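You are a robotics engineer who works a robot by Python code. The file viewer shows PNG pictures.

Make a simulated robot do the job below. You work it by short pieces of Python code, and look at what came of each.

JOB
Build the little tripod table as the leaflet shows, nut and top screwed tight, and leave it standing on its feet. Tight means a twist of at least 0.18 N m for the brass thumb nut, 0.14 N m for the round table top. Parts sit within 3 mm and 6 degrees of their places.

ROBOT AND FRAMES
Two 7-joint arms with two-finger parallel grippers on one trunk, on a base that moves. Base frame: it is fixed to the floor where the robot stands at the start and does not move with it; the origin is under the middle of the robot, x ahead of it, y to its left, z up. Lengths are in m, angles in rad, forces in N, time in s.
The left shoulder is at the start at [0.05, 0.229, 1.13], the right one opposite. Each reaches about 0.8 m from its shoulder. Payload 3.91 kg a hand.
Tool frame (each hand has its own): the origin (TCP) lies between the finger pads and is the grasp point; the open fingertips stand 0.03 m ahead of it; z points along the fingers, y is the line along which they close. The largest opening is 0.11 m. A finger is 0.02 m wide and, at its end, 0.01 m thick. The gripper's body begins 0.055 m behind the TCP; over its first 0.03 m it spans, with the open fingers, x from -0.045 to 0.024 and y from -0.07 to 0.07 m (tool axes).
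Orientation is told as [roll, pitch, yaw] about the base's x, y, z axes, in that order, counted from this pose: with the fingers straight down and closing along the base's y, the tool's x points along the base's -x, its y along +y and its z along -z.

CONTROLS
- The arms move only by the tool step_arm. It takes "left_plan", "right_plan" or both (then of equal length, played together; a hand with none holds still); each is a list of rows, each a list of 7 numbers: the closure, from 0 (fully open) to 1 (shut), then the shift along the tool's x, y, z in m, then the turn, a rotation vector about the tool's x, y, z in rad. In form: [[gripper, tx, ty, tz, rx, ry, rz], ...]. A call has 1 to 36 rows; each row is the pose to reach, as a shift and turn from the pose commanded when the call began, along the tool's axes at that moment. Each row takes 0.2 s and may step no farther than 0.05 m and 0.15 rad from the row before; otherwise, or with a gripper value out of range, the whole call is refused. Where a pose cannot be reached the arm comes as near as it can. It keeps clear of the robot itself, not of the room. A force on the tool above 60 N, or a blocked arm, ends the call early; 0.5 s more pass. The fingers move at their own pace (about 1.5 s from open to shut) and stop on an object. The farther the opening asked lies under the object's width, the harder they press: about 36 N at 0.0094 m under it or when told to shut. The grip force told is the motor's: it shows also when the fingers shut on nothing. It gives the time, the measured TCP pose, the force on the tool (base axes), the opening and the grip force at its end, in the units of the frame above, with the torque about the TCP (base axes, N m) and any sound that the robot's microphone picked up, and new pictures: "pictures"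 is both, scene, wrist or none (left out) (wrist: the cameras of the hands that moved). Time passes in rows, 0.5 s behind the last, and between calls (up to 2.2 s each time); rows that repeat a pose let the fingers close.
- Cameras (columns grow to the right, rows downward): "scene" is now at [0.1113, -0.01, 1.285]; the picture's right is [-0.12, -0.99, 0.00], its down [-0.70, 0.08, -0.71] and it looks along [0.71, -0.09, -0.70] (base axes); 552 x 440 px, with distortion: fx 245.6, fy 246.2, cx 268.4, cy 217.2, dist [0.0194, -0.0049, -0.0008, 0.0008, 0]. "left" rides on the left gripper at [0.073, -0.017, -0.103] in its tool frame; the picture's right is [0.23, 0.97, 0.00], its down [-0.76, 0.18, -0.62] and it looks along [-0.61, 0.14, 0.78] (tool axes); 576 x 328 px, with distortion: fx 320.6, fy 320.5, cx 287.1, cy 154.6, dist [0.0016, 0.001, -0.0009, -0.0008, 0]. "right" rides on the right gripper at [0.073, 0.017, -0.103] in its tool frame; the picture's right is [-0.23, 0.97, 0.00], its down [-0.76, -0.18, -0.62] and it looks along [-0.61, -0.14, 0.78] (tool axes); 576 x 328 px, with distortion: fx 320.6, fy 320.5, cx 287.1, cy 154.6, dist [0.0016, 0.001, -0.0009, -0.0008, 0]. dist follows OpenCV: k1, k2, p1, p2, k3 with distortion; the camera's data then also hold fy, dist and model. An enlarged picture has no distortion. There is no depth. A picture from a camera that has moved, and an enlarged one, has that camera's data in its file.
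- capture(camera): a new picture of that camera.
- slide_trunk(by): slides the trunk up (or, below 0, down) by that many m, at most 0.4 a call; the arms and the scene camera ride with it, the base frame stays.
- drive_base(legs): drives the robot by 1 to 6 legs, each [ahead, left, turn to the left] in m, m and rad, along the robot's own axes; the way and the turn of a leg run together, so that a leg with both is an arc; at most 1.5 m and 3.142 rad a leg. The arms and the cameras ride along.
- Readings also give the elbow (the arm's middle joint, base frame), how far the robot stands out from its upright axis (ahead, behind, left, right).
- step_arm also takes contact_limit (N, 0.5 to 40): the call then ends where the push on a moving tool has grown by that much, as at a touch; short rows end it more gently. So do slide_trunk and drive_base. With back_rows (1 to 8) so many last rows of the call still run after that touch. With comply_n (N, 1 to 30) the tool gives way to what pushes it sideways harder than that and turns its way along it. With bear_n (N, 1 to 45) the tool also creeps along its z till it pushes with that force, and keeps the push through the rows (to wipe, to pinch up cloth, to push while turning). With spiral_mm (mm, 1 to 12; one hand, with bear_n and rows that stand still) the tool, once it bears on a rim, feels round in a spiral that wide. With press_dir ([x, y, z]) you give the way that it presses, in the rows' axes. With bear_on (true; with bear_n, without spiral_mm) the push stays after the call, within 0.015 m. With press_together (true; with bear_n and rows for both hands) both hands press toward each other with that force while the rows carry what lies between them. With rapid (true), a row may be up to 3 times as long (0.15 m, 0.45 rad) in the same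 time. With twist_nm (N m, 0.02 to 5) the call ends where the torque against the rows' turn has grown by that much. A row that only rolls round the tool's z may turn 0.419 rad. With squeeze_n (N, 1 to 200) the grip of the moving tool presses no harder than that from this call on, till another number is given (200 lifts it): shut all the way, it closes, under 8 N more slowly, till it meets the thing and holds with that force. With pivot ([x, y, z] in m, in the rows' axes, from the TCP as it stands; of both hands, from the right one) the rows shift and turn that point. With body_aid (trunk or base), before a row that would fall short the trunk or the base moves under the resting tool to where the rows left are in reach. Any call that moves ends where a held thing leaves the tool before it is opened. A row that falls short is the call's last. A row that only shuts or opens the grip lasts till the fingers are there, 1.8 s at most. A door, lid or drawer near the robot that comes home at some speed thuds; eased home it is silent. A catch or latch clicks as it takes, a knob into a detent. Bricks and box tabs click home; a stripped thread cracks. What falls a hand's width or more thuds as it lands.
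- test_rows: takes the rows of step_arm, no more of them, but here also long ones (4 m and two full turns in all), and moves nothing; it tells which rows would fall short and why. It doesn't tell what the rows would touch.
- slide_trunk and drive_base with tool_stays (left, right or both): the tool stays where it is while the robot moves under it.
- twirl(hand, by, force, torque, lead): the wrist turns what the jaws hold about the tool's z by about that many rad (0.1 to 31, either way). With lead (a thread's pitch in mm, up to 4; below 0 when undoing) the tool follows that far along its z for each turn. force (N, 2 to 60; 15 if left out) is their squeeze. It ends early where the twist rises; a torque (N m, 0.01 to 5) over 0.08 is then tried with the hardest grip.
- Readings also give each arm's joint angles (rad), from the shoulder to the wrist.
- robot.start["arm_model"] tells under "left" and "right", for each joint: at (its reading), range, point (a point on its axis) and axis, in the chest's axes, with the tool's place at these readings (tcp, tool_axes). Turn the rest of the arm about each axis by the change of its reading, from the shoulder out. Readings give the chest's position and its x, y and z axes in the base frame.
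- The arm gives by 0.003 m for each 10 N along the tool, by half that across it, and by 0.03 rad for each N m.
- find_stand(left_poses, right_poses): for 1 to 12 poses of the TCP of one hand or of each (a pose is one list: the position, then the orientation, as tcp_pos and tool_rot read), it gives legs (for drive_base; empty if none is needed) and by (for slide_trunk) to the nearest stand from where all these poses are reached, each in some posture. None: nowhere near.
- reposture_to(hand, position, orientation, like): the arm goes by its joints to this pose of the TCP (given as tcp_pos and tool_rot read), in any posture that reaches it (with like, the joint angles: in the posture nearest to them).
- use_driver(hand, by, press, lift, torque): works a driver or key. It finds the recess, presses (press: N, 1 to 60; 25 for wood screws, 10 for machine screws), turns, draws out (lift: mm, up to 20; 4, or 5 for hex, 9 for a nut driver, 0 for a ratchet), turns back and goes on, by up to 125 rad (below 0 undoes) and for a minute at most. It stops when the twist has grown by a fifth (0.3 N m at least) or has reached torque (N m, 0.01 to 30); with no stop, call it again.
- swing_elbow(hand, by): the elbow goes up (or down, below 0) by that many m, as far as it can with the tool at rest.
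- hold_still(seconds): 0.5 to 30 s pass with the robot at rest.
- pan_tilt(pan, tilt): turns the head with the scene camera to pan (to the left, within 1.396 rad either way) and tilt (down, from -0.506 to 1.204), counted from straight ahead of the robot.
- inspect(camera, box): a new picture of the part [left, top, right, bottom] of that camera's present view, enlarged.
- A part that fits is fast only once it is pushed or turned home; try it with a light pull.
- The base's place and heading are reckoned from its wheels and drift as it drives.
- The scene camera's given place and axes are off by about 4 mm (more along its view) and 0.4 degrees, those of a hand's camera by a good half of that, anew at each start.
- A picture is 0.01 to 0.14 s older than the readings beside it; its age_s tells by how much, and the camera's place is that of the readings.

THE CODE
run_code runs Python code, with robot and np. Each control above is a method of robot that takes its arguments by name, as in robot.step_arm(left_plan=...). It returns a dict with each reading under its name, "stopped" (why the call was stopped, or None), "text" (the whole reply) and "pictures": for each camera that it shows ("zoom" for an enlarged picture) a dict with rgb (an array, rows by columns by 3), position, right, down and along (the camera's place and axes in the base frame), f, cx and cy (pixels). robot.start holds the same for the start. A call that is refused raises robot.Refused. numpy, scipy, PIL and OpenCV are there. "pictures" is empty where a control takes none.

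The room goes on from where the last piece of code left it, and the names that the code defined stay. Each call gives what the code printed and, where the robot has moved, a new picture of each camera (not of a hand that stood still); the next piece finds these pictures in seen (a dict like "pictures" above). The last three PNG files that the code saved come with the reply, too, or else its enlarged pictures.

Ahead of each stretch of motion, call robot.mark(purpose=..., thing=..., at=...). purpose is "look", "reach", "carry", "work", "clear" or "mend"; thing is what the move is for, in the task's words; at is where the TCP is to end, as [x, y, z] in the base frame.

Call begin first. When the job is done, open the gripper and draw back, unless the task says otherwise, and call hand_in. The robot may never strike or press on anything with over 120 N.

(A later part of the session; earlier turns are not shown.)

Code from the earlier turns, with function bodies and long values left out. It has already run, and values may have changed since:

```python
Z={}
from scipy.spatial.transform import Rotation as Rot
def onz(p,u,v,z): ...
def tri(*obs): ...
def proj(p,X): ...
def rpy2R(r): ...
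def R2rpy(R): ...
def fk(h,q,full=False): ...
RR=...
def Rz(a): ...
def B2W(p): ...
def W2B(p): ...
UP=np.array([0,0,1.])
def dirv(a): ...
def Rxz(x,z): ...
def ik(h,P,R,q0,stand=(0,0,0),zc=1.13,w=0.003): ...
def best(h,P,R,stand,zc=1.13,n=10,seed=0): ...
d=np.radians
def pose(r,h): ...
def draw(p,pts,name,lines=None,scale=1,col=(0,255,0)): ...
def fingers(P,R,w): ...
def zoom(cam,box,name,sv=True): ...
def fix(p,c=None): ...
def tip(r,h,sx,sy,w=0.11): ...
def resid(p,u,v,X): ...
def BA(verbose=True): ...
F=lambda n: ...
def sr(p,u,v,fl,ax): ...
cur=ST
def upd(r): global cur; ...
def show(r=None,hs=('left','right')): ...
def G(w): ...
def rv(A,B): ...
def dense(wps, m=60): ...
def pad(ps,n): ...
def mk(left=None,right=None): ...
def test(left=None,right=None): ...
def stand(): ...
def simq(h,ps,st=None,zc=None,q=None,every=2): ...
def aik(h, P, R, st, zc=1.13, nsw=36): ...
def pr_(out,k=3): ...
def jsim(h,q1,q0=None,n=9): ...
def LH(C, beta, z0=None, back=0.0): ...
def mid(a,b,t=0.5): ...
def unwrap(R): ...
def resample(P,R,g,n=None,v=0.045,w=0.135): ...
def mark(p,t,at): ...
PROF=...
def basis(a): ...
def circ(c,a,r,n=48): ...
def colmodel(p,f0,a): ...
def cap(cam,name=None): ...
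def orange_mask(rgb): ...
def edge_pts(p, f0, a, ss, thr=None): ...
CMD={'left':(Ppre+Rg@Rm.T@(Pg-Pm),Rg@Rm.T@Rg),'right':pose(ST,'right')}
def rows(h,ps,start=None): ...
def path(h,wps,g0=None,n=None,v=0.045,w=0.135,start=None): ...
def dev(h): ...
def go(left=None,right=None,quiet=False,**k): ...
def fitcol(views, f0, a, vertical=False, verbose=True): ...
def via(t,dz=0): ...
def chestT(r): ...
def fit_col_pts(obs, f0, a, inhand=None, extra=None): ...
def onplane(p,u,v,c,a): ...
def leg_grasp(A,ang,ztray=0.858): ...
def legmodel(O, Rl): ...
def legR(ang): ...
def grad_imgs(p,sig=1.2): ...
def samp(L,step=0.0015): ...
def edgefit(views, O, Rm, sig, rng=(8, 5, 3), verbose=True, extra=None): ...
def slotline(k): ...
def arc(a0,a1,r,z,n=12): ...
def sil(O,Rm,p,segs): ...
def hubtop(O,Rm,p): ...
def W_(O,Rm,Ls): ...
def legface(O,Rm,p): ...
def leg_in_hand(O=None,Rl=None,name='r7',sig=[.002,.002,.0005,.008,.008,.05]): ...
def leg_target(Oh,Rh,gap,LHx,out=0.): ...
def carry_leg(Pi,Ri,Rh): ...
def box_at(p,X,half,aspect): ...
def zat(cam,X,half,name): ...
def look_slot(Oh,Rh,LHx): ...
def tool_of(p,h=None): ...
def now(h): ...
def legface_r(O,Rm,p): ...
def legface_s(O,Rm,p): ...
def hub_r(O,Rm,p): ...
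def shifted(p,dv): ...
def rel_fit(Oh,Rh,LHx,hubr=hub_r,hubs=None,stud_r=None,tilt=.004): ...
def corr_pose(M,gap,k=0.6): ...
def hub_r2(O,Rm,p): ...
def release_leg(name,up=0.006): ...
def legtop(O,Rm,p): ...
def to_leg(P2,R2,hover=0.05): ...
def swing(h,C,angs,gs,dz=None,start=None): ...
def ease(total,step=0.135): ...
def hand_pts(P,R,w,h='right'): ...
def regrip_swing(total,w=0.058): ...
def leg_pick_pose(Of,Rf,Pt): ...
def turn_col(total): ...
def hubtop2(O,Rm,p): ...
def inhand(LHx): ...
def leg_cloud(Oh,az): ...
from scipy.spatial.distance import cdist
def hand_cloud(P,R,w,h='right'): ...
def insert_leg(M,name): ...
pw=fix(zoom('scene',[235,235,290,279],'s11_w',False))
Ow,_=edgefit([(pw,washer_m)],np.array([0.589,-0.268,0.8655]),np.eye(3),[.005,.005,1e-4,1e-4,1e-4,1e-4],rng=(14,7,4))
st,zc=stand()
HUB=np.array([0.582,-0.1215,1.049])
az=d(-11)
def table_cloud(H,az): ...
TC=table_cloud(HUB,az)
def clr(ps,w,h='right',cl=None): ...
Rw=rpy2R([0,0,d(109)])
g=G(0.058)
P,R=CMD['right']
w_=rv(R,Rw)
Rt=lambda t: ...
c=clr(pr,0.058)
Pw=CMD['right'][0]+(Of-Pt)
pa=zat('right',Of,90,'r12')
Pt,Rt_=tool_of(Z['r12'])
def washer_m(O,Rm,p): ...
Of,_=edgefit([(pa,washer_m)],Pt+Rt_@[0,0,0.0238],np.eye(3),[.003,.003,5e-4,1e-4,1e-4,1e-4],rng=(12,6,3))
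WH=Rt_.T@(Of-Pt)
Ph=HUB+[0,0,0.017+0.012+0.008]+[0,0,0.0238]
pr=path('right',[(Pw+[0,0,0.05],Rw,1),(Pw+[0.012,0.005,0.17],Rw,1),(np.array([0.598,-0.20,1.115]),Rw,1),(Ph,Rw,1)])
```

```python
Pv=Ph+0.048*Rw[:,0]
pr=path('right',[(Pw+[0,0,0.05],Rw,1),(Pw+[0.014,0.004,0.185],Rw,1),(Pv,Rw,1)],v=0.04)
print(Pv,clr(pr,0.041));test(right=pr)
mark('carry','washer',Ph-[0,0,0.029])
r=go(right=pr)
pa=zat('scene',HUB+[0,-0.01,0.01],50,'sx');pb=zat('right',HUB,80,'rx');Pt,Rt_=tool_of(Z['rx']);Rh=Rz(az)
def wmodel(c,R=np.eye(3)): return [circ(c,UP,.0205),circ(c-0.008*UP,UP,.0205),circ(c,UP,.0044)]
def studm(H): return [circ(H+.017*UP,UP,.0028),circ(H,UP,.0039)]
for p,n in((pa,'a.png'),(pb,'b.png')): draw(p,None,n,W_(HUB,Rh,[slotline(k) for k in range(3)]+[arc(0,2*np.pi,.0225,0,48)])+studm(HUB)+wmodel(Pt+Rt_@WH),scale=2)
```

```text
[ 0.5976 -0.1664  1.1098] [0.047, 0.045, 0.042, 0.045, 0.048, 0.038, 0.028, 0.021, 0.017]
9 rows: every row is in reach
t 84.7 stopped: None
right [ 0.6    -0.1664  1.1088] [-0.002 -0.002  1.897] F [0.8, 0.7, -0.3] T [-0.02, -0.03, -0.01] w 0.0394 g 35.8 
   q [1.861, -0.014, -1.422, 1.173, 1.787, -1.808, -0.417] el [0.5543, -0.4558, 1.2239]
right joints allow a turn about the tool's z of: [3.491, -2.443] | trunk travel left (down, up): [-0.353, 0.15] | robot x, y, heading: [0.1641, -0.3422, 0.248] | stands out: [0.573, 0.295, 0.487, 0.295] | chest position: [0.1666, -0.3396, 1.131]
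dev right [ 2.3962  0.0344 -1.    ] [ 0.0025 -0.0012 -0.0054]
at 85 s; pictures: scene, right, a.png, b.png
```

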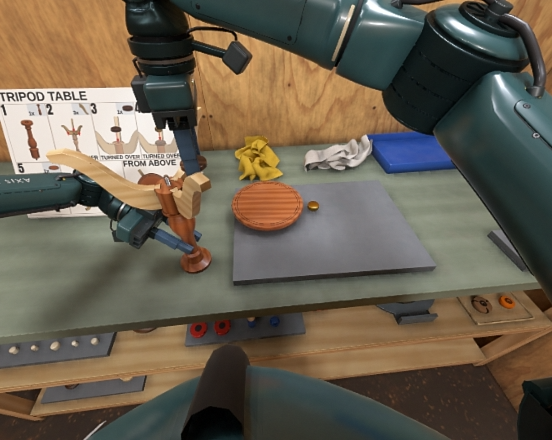

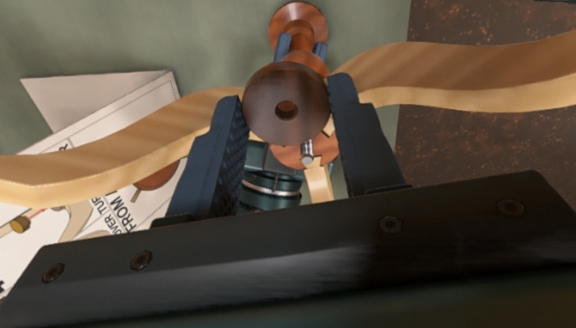

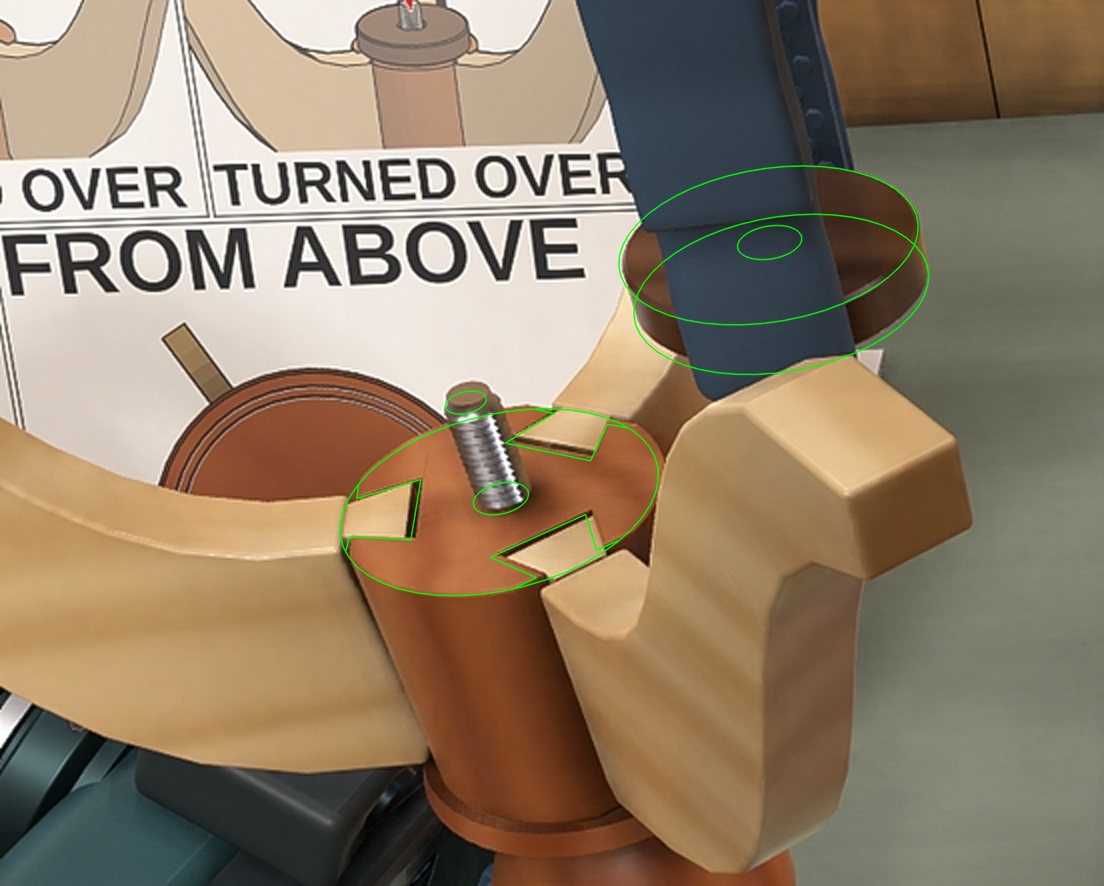

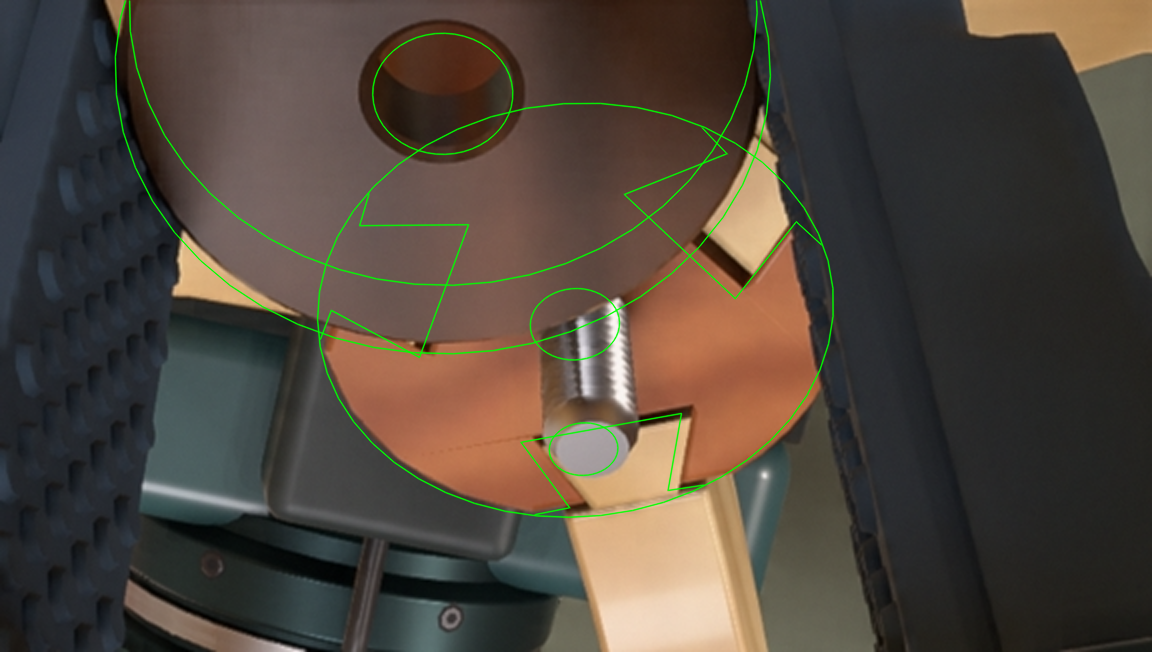

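```python
Wc=Pt+Rt_@WH
def pixshift(p,X,du,dv):
    dep=(X-p['position'])@p['along'];return (du*p['right']+dv*p['down'])*dep/p['f']
pa2=shifted(pa,-pixshift(pa,Wc,1.0,1.5))
tipS,e=tri((pa2,234.7,197.2),(pb,295.7,224.2));print(tipS,e,Wc,tipS-Wc)
dv=tipS+[0,0,0.008+0.004]-Wc
P,R=CMD['right'];Pa=P+dv
pr=path('right',[(P+dv*[0.7,0.7,0.3],R,1),(Pa,R,1)],n=4)
r=go(right=pr)
pa=zat('scene',HUB+[0,0,0.015],40,'sx');pb=zat('right',tipS,70,'rx');Pt,Rt_=tool_of(Z['rx'])
def hub_only(O,Rm,p): return [arc(d(130),d(205),.0225,0),arc(d(255),d(300),.0225,0),slotline(1)[2:4],slotline(2)[2:4]]
Hs,_=edgefit([(pa,hub_only)],HUB,Rh,[.003,.003,1e-4,1e-4,1e-4,1e-4],rng=(10,5,3))
for p,n in((pa,'a.png'),(pb,'b.png')): draw(p,None,n,W_(Hs,Rh,[slotline(k) for k in range(3)]+[arc(0,2*np.pi,.0225,0,48)])+studm(Hs)+wmodel(Hs+[0,0,0.018+0.012]),scale=2)
```

```text
[ 0.5816 -0.1229  1.068 ] [0.0002, 0.0002] [ 0.5978 -0.1653  1.0854] [-0.0163  0.0424 -0.0174]
t 85.9 stopped: None
right [ 0.5806 -0.1234  1.1048] [-0.001 -0.002  1.895] F [-0.6, -1.1, 0.3] T [-0.02, -0.01, 0.01] w 0.0394 g 35.8 
   q [1.861, -0.157, -1.419, 1.033, 1.766, -1.801, -0.414] el [0.5357, -0.4139, 1.222]
right joints allow a turn about the tool's z of: [3.491, -2.443] | trunk travel left (down, up): [-0.353, 0.15] | robot x, y, heading: [0.1641, -0.3422, 0.248] | stands out: [0.573, 0.295, 0.487, 0.295] | chest position: [0.1666, -0.3396, 1.131]
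dev right [-0.742   0.6069  0.3962] [ 0.0022 -0.0003 -0.0074]
fit n [38] med px [0.52] x mm [-0.7191 -0.7268 -0.0007] deg [0. 0. 0.] sd [0.21 0.15 0.1 ] [0.01 0.01 0.01]
at 86 s; pictures: scene, right, a.png, b.png
```

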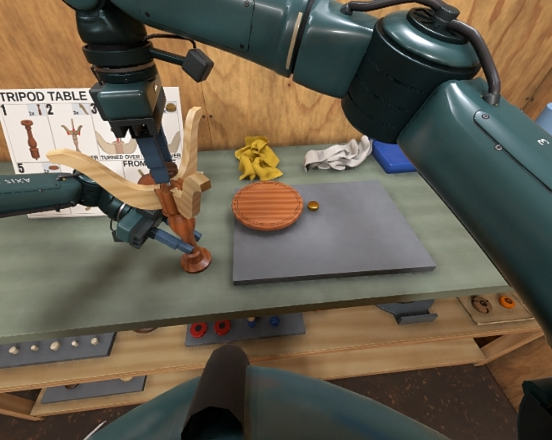

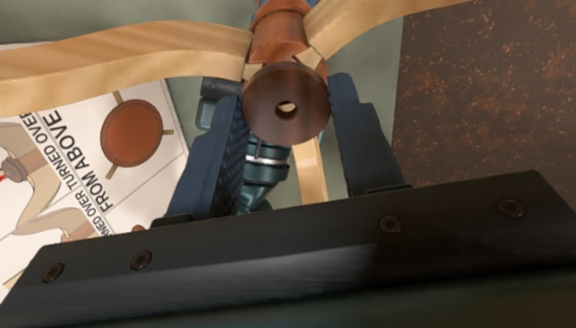

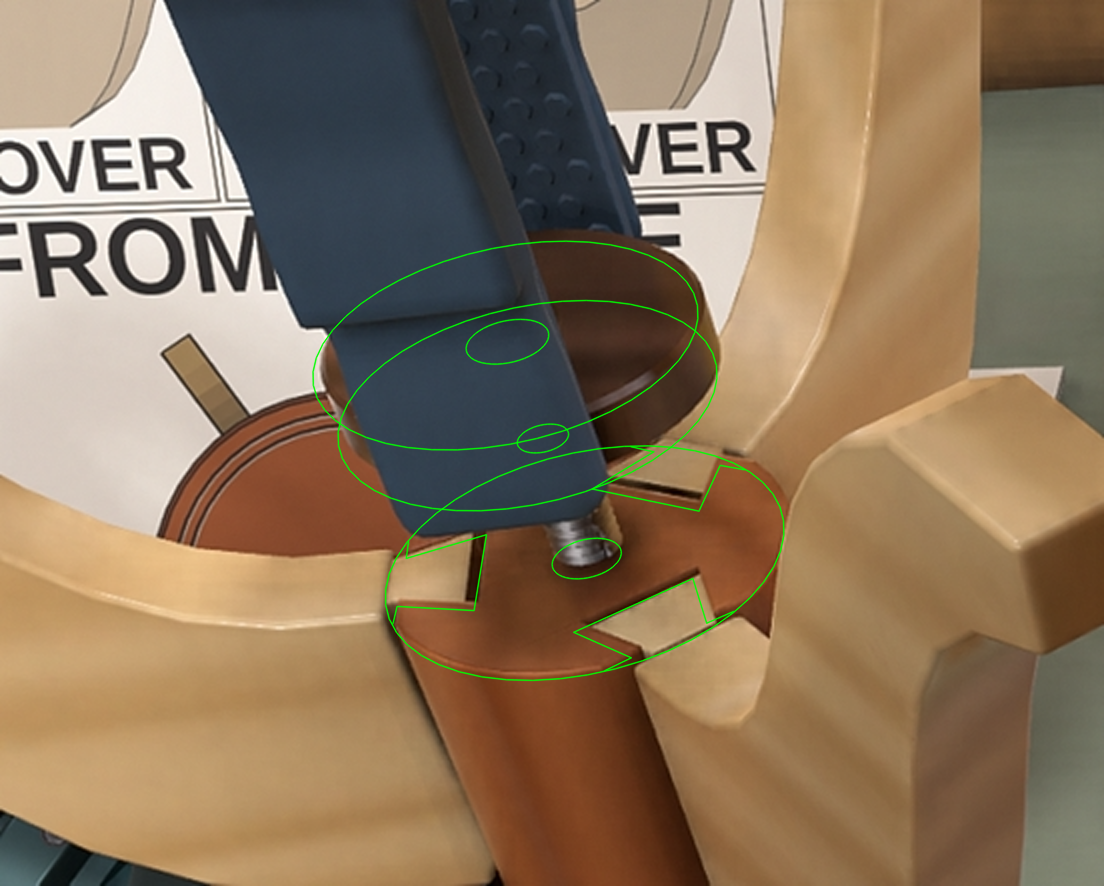

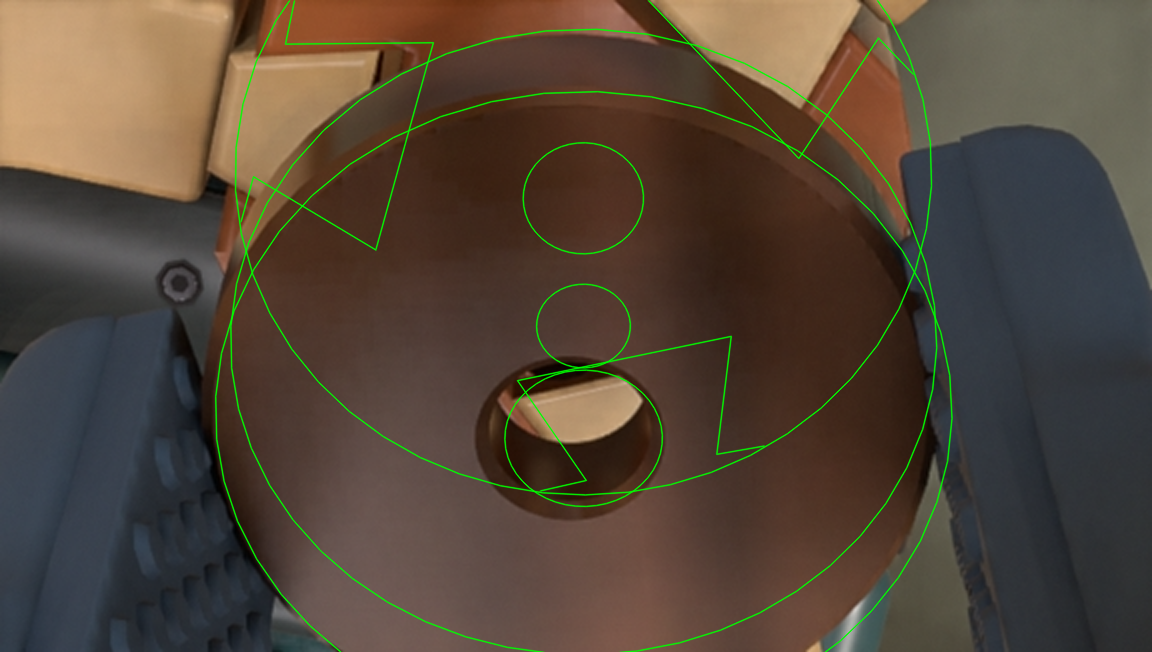

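```python
P,R=CMD['right']
mark('carry','washer',P-[0,0,0.022])
r=go(right=[(P-[0,0,z],R,1) for z in [0.003,0.006,0.009,0.013,0.017,0.020,0.022,0.024,0.026,0.028]],contact_limit=5);print(P)
zoom('scene',[140,155,210,211],'a');
```

```text
t 88.5 stopped: stopped in row 10 (right hand): the force on the tool changed by as much as was asked; the commanded pose now lies on the row's line, as far along as the tool got
right [ 0.5806 -0.1232  1.0804] [-0.004 -0.001  1.899] F [0.6, 0.7, 0.7] T [-0.01, 0.01, -0.02] w 0.0394 g 35.8 
   q [1.829, -0.14, -1.454, 1.082, 1.761, -1.756, -0.396] el [0.5433, -0.4164, 1.2135]
right joints allow a turn about the tool's z of: [3.491, -2.618] | trunk travel left (down, up): [-0.352, 0.151] | robot x, y, heading: [0.1641, -0.3422, 0.248] | stands out: [0.573, 0.295, 0.488, 0.295] | chest position: [0.1668, -0.3395, 1.1306] | stopped in row 10 (right hand): the force on the tool changed by as much as was asked; the commanded pose now lies on the row's line, as far along as the tool got
dev right [0. 0. 0.] [0. 0. 0.]
[ 0.5813 -0.124   1.1044]
at 88 s; pictures: scene, right, a.png
```

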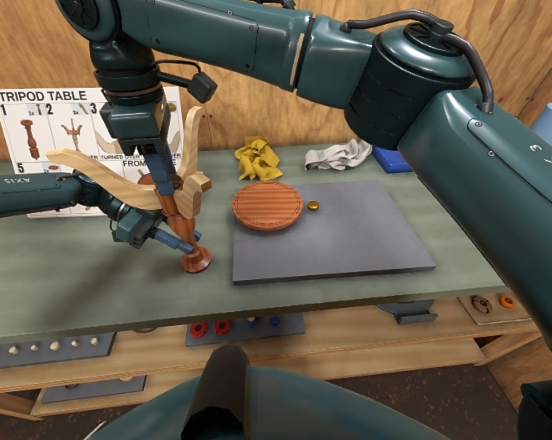

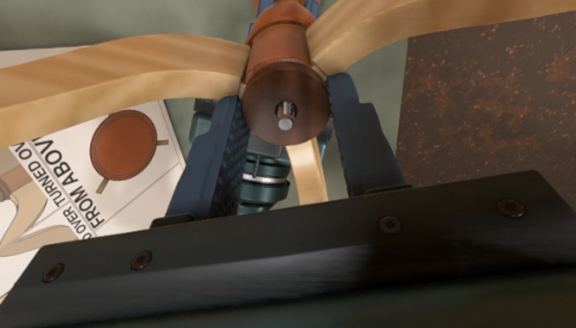

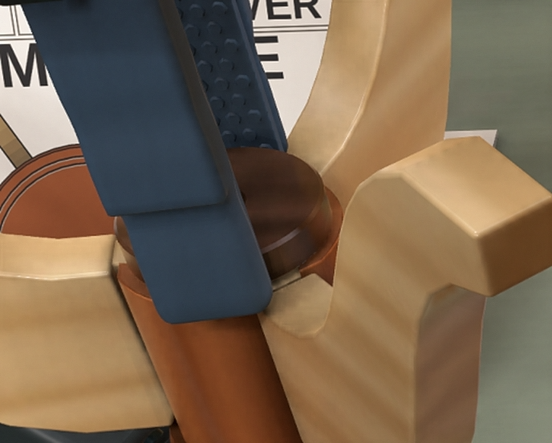

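```python
P,R=CMD['right'];AXC=np.array([0.5811,-0.1237]);g=G(0.048)
Pup=P+[0,0,0.032]
mark('clear','washer',Pup)
r=go(right=[(P,R,g),(P+[0,0,0.012],R,g),(Pup,R,g)])
zoom('scene',[140,155,210,211],'a')
pn=fix(zoom('scene',[293,190,335,223],'s13_nut'))
pt=fix(zoom('scene',[225,170,325,250],'s13_top',False))
def ringm(O,Rm,p): return [arc(0,2*np.pi,RR,0,60)]
print(tri((F('r5_mid'),178,271),(F('s3_top'),488,189),(F('r3_leg23'),504,136)))
```

```text
t 89.7 stopped: None
right [ 0.5799 -0.1233  1.1125] [-0.002 -0.001  1.899] F [0.1, 0.4, 0.2] T [0.02, 0.0, 0.04] w 0.0486 g 0.0 
   q [1.878, -0.161, -1.415, 1.016, 1.778, -1.812, -0.424] el [0.5341, -0.4139, 1.2226]
right joints allow a turn about the tool's z of: [3.491, -2.443] | trunk travel left (down, up): [-0.352, 0.151] | robot x, y, heading: [0.1641, -0.3422, 0.248] | stands out: [0.573, 0.295, 0.488, 0.295] | chest position: [0.1668, -0.3394, 1.1307]
dev right [-0.7 -0.1  0.1] [-0.0006  0.0019  0.    ]
(array([ 0.7635, -0.3765,  0.8725]), [0.0008, 0.0011, 0.0005])
at 90 s; pictures: scene, right, a.png, s13_nut.png
```

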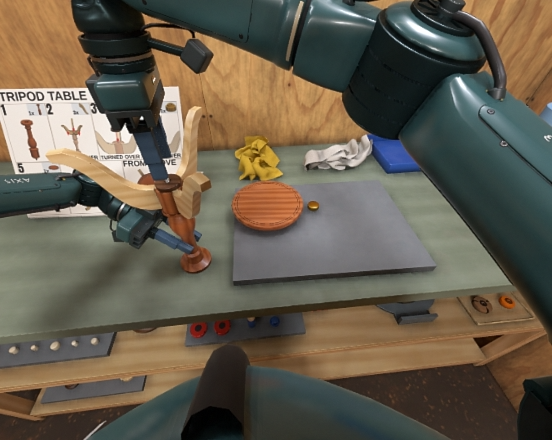

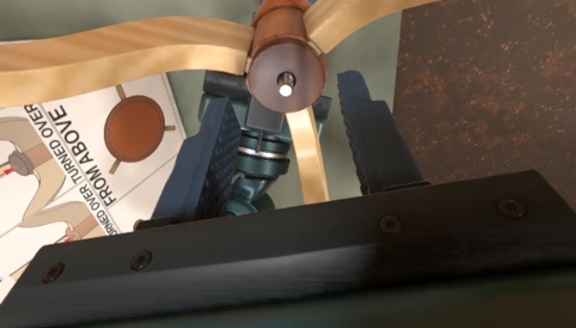

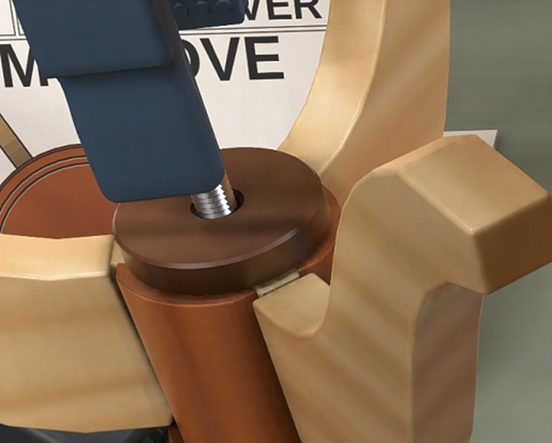

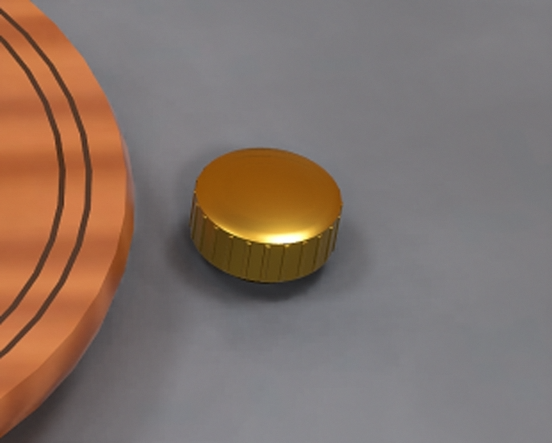

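```python
NUT=np.array([0.7635,-0.3768,0.873]);Rn_=rpy2R([0,0,d(102)]);g=G(0.044)
print(np.linalg.norm(onz(pn,191,205,0.868)-onz(pn,343,212,0.868)))
P,R=CMD['right'];Pn_=np.array([NUT[0],NUT[1],0.893])
pr=path('right',[(P+0.07*R[:,0]+[0,0,0.003],R,g),(np.array([0.665,-0.29,1.06]),R,g),(Pn_+[0,0,0.05],Rn_,g)])
c=clr(pr,0.046);print(c);test(right=pr)
if min(c)>0.012:
    mark('reach','brass thumb nut',Pn_)
    r=go(right=pr)
    pa=zat('right',NUT,60,'r14');Pt,Rt_=tool_of(Z['r14']);cap('right','R14')
    def nutm(c): return [circ(c-0.002*UP,UP,.014),circ(c-0.011*UP,UP,.014)]
    draw(pa,[NUT],'a.png',nutm(NUT),scale=2);draw(pn,[NUT],'b.png',nutm(NUT),scale=2);print(Pt)
```

```text
0.029403572115219923
[0.014, 0.024, 0.044, 0.061, 0.086, 0.109, 0.135, 0.161, 0.177, 0.184]
10 rows: every row is in reach
t 92.2 stopped: None
right [ 0.7653 -0.3783  0.9424] [0.009 0.    1.783] F [-0.3, 0.1, -0.9] T [-0.02, 0.03, 0.0] w 0.0443 g 0.0 
   q [1.571, 0.51, -1.576, 1.211, 1.578, -1.571, -0.831] el [0.5765, -0.6091, 1.1336]
right joints allow a turn about the tool's z of: [3.84, -2.094] | trunk travel left (down, up): [-0.352, 0.151] | robot x, y, heading: [0.1641, -0.3422, 0.248] | stands out: [0.628, 0.295, 0.487, 0.425] | chest position: [0.167, -0.3399, 1.1339]
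dev right [ 1.8 -1.5 -0.6] [-0.0019  0.0088  0.0028]
[ 0.7652 -0.3778  0.9403]
at 92 s; pictures: scene, right, a.png, b.png
```

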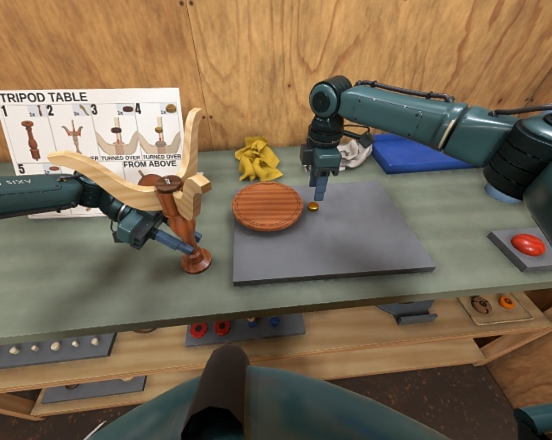

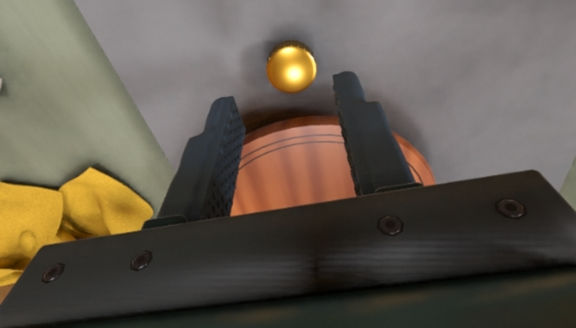

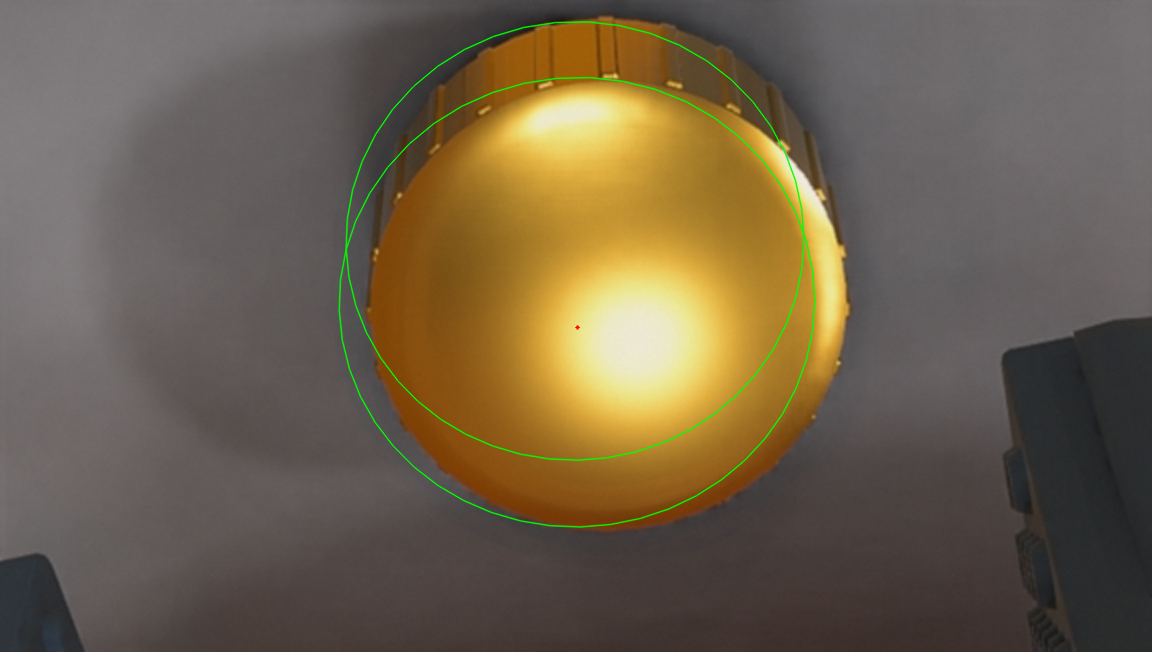

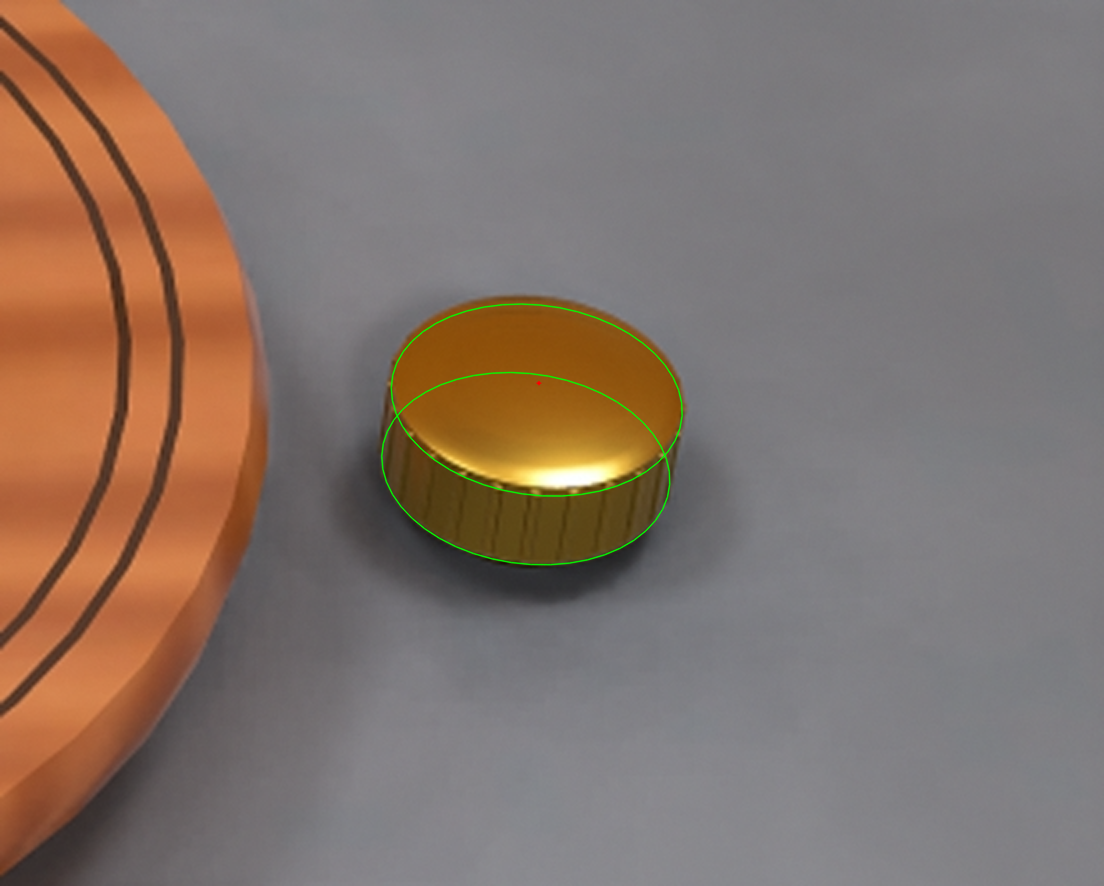

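```python
Nf=onz(pa,304,153,0.871);print(Nf,Nf-Pt)
Pn_=CMD['right'][0]+(Nf-Pt);Pn_[2]=0.892
pr=path('right',[(Pn_+[0,0,0.02],Rn_,G(0.042)),(Pn_,Rn_,G(0.042))],n=4)+[(Pn_,Rn_,1.),(Pn_,Rn_,1.)]
mark('reach','brass thumb nut',Pn_)
r=go(right=pr)
pa=zat('right',Nf,70,'r15');Pt,Rt_=tool_of(Z['r15'])
def nut_m(O,Rm,p): return [arc(0,2*np.pi,0.014,0,40)]
Of,_=edgefit([(pa,nut_m)],Pt+Rt_@[0,0,0.0195],np.eye(3),[.003,.003,5e-4,1e-4,1e-4,1e-4],rng=(14,6,3));NH=Rt_.T@(Of-Pt);print(NH)
draw(pa,None,'a.png',W_(Of,np.eye(3),nut_m(0,0,0))+[circ(Of-.01*UP,UP,.014)],scale=2);
```

```text
[ 0.7616 -0.3771  0.871 ] [-0.0035  0.0006 -0.0693]
t 94.3 stopped: None
right [ 0.7606 -0.3768  0.8916] [0.007 0.    1.783] F [-0.3, -0.4, -0.1] T [0.0, 0.02, -0.01] w 0.0268 g 35.5 
   q [1.482, 0.511, -1.592, 1.225, 1.525, -1.489, -0.817] el [0.5773, -0.612, 1.1118]
right joints allow a turn about the tool's z of: [3.84, -2.094] | trunk travel left (down, up): [-0.352, 0.151] | robot x, y, heading: [0.1641, -0.3422, 0.248] | stands out: [0.623, 0.295, 0.487, 0.426] | chest position: [0.167, -0.3399, 1.1339]
dev right [ 0.6449 -0.6275 -0.4   ] [-0.0015  0.0068  0.0028]
fit n [39] med px [0.3] x mm [ 0.212  -0.5376  0.4536] deg [0.0001 0.     0.    ] sd [0.05 0.16 0.25] [0.01 0.01 0.01]
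[ 0.0006 -0.0001  0.019 ]
at 94 s; pictures: scene, right, a.png
```

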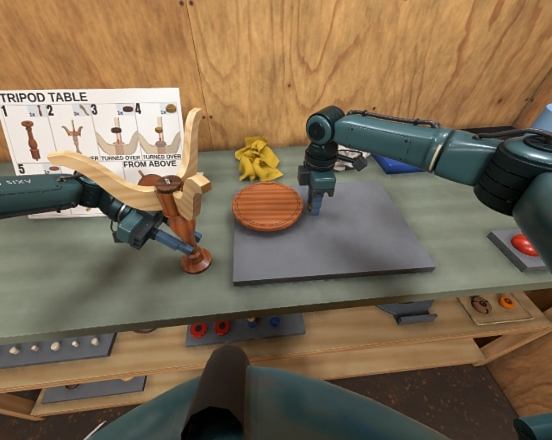

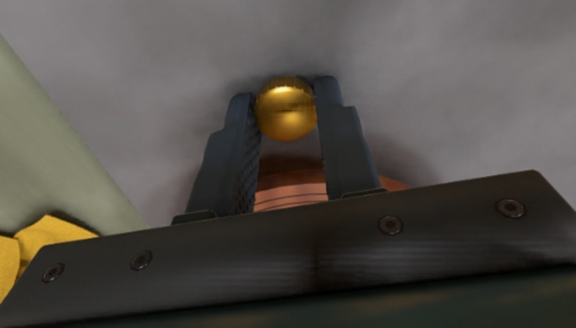

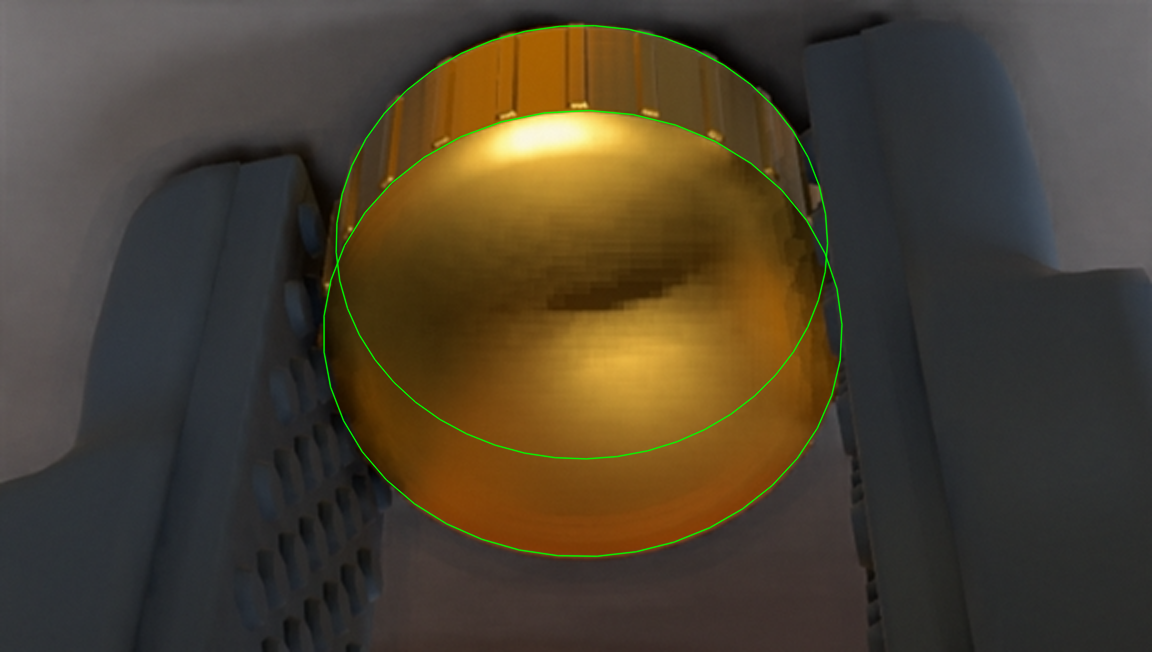

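```python
P,R=CMD['right'];Ph=np.r_[AXC,1.1095]
pr=path('right',[(P+[0,0,0.05],R,1),(np.array([0.675,-0.30,1.06]),Rw,1),(Ph+0.07*Rw[:,0]+[0,0,0.006],Rw,1),(Ph,Rw,1)],v=0.04)
c=clr(pr,0.028);print(c);test(right=pr)
mark('carry','brass thumb nut',Ph-[0,0,0.009])
r=go(right=pr)
def nut_look():
    pa=zat('scene',HUB+[0,0,0.018],40,'sx');pb=zat('right',HUB+[0,0,0.018],90,'rx');Pt,Rt_=tool_of(Z['rx'])
    Nc,_=edgefit([(pb,nut_m)],Pt+Rt_@NH,np.eye(3),[.002,.002,1e-4,1e-4,1e-4,1e-4],rng=(8,5,3))
    def wr(O,Rm,p): return [arc(d(-71-75),d(-71+75),0.0197,0,20)]
    Wc,_=edgefit([(pb,wr)],np.r_[Nc[:2],1.0575+Pt[2]-CMD['right'][0][2]+0.001],np.eye(3),[.003,.003,1e-4,1e-4,1e-4,1e-4],rng=(16,8,3))
    print('washer-nut',(Wc-Nc)*1000)
    for p,n in((pa,'a.png'),(pb,'b.png')): draw(p,None,n,[circ(Nc,UP,.014),circ(Nc-.01*UP,UP,.014),circ(Wc,UP,.0197),circ(Wc,UP,.0052)],scale=2)
    return pa,pb,Nc,Wc
pa,pb,Nc,Wc=nut_look()
```

```text
[0.183, 0.182, 0.171, 0.151, 0.127, 0.104, 0.084, 0.064, 0.047, 0.041, 0.022, 0.013, 0.011]
13 rows: every row is in reach
t 97.4 stopped: None
right [ 0.5819 -0.124   1.1077] [0.005 0.002 1.907] F [0.4, 0.5, -0.4] T [0.01, 0.03, -0.01] w 0.0268 g 35.7 
   q [1.864, -0.164, -1.417, 1.011, 1.77, -1.813, -0.435] el [0.534, -0.4094, 1.225]
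right joints allow a turn about the tool's z of: [3.491, -2.443] | trunk travel left (down, up): [-0.352, 0.151] | robot x, y, heading: [0.1641, -0.3422, 0.248] | stands out: [0.573, 0.295, 0.487, 0.295] | chest position: [0.1674, -0.3403, 1.1336]
dev right [ 0.8 -0.3 -1.8] [-0.0035  0.0041  0.0046]
fit n [37] med px [0.25] x mm [ 0.0435 -0.0561  0.0061] deg [ 0. -0.  0.] sd [0.06 0.08 0.1 ] [0.01 0.01 0.01]
fit n [9] med px [1.08] x mm [-0.8134 -0.8578 -0.0017] deg [0. 0. 0.] sd [0.17 0.18 0.1 ] [0.01 0.01 0.01]
washer-nut [ -0.8134  -0.8578 -31.9633]
at 97 s; pictures: scene, right, a.png, b.png
```

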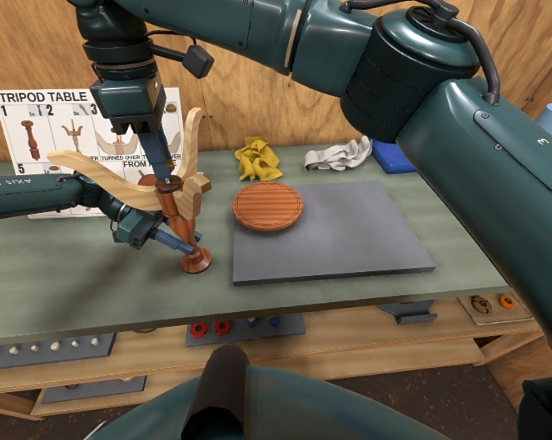

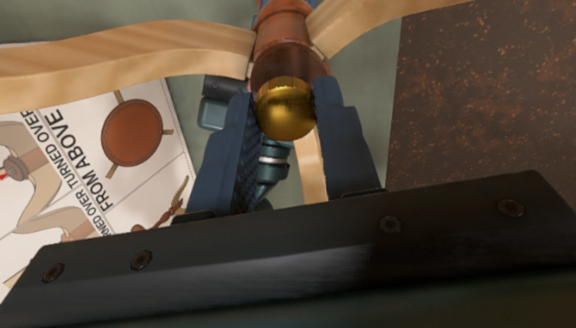

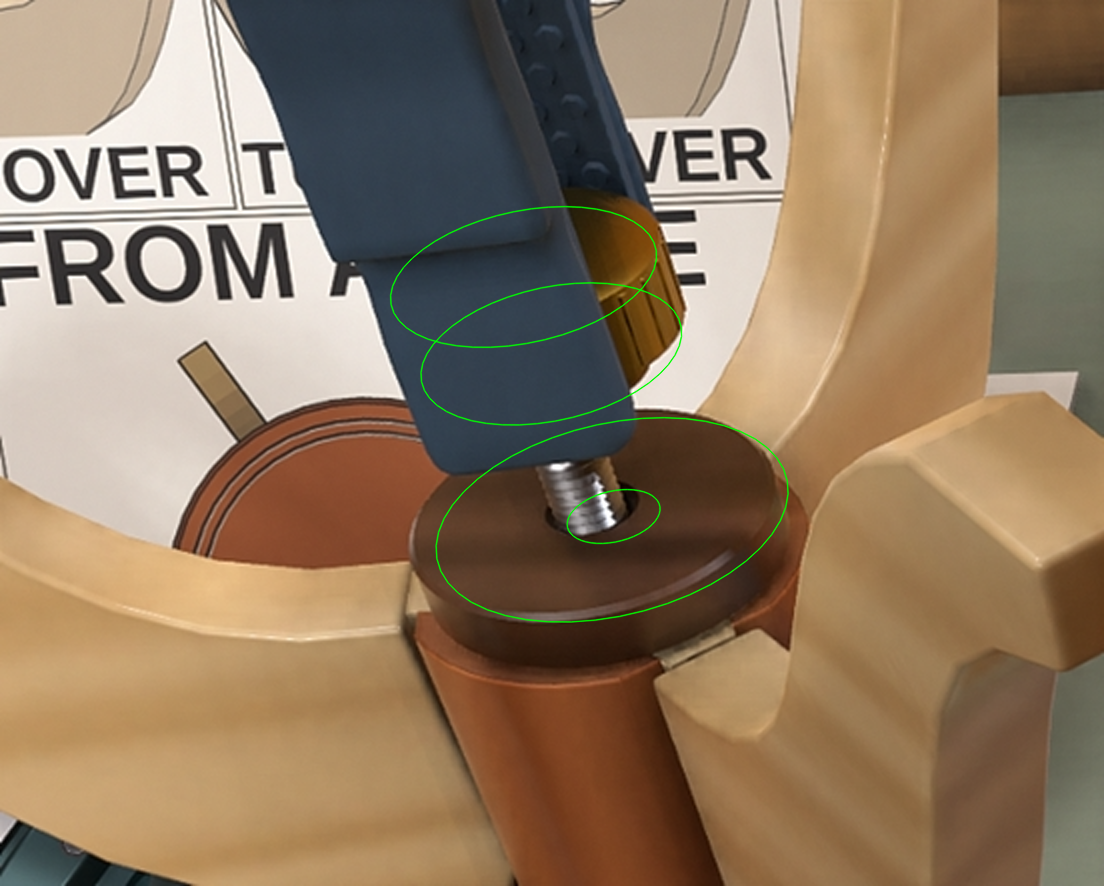

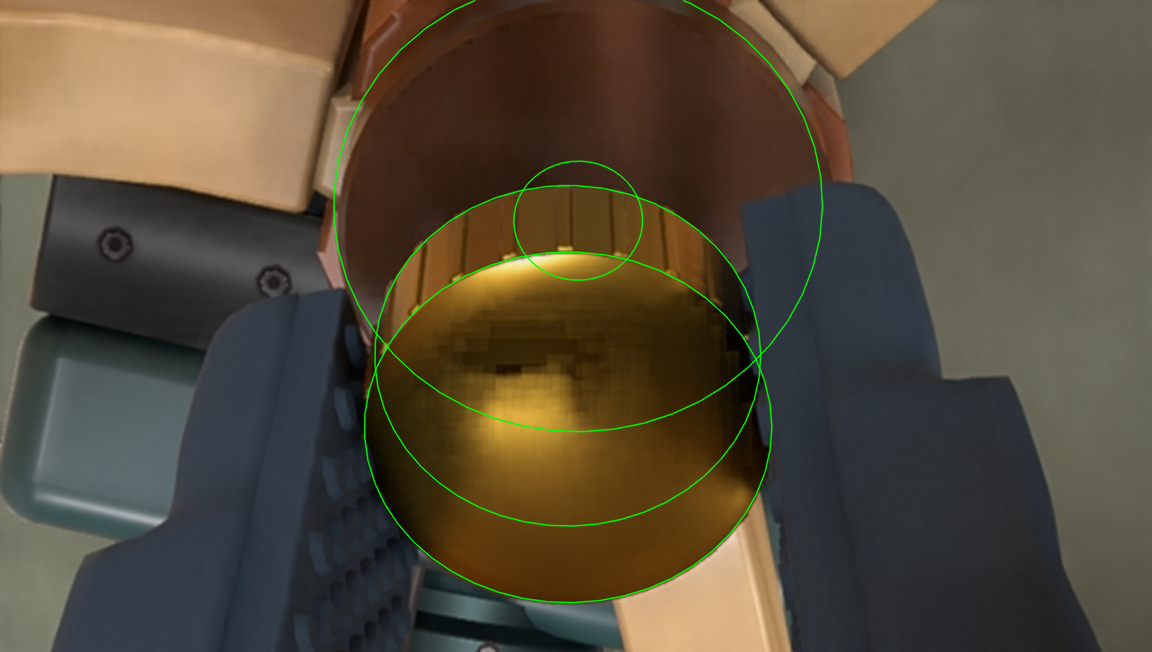

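```python
pb2=fix(zoom('right',[225,15,355,130],'rx2',False))
def wr(O,Rm,p): return [arc(d(-71-85),d(-71+85),0.0195,0,24)]
W0=onz(pb,292.5,125.5,Wc[2])
W1,_=edgefit([(pb2,wr)],W0,np.eye(3),[.001,.001,1e-4,1e-4,1e-4,1e-4],rng=(4,3))
def wrs(O,Rm,p): return [arc(d(130),d(330),0.0197,0,24),arc(d(120),d(320),0.005,0,8)]
W2,_=edgefit([(pa,wrs)],onz(pa,297,255,Wc[2]),np.eye(3),[.001,.001,1e-4,1e-4,1e-4,1e-4],rng=(4,3))
def nut_s(O,Rm,p): return [arc(d(-100),d(10),0.014,0,12),arc(d(-100),d(-60),0.014,-.01,5)]+sil(O,Rm,p,[((-.001,.0141),(-.009,.0141))])[1:2]
N2,_=edgefit([(pa,nut_s)],onz(pa,265,128.5,Nc[2]),np.eye(3),[.001,.001,1e-4,1e-4,1e-4,1e-4],rng=(5,3))
pa2=shifted(pa,Nc-N2)
Wt,e=tri((pa2,*proj(pa,W2)[0]),(pb2,*proj(pb2,W1)[0]));print('washer-nut',(Wt-Nc)*1000,e)
draw(pa,None,'a.png',W_(W2,np.eye(3),wrs(0,0,0))+W_(N2,np.eye(3),nut_s(N2,np.eye(3),pa)),scale=2);draw(pb2,None,'b.png',[circ(W1,UP,.0195),circ(Nc,UP,.014)],scale=2);
```

```text
fit n [17] med px [0.39] x mm [-0.0601 -0.5515  0.0036] deg [-0. -0.  0.] sd [0.12 0.1  0.1 ] [0.01 0.01 0.01]
fit n [25] med px [0.48] x mm [-0.4791 -0.9037 -0.0109] deg [-0. -0.  0.] sd [0.22 0.16 0.1 ] [0.01 0.01 0.01]
fit n [20] med px [0.43] x mm [0.5227 0.4534 0.0112] deg [-0.  0. -0.] sd [0.28 0.18 0.1 ] [0.01 0.01 0.01]
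washer-nut [ -1.8276   1.7624 -33.9711] [0.0004, 0.0004]
at 97 s; pictures: a.png, b.png
```

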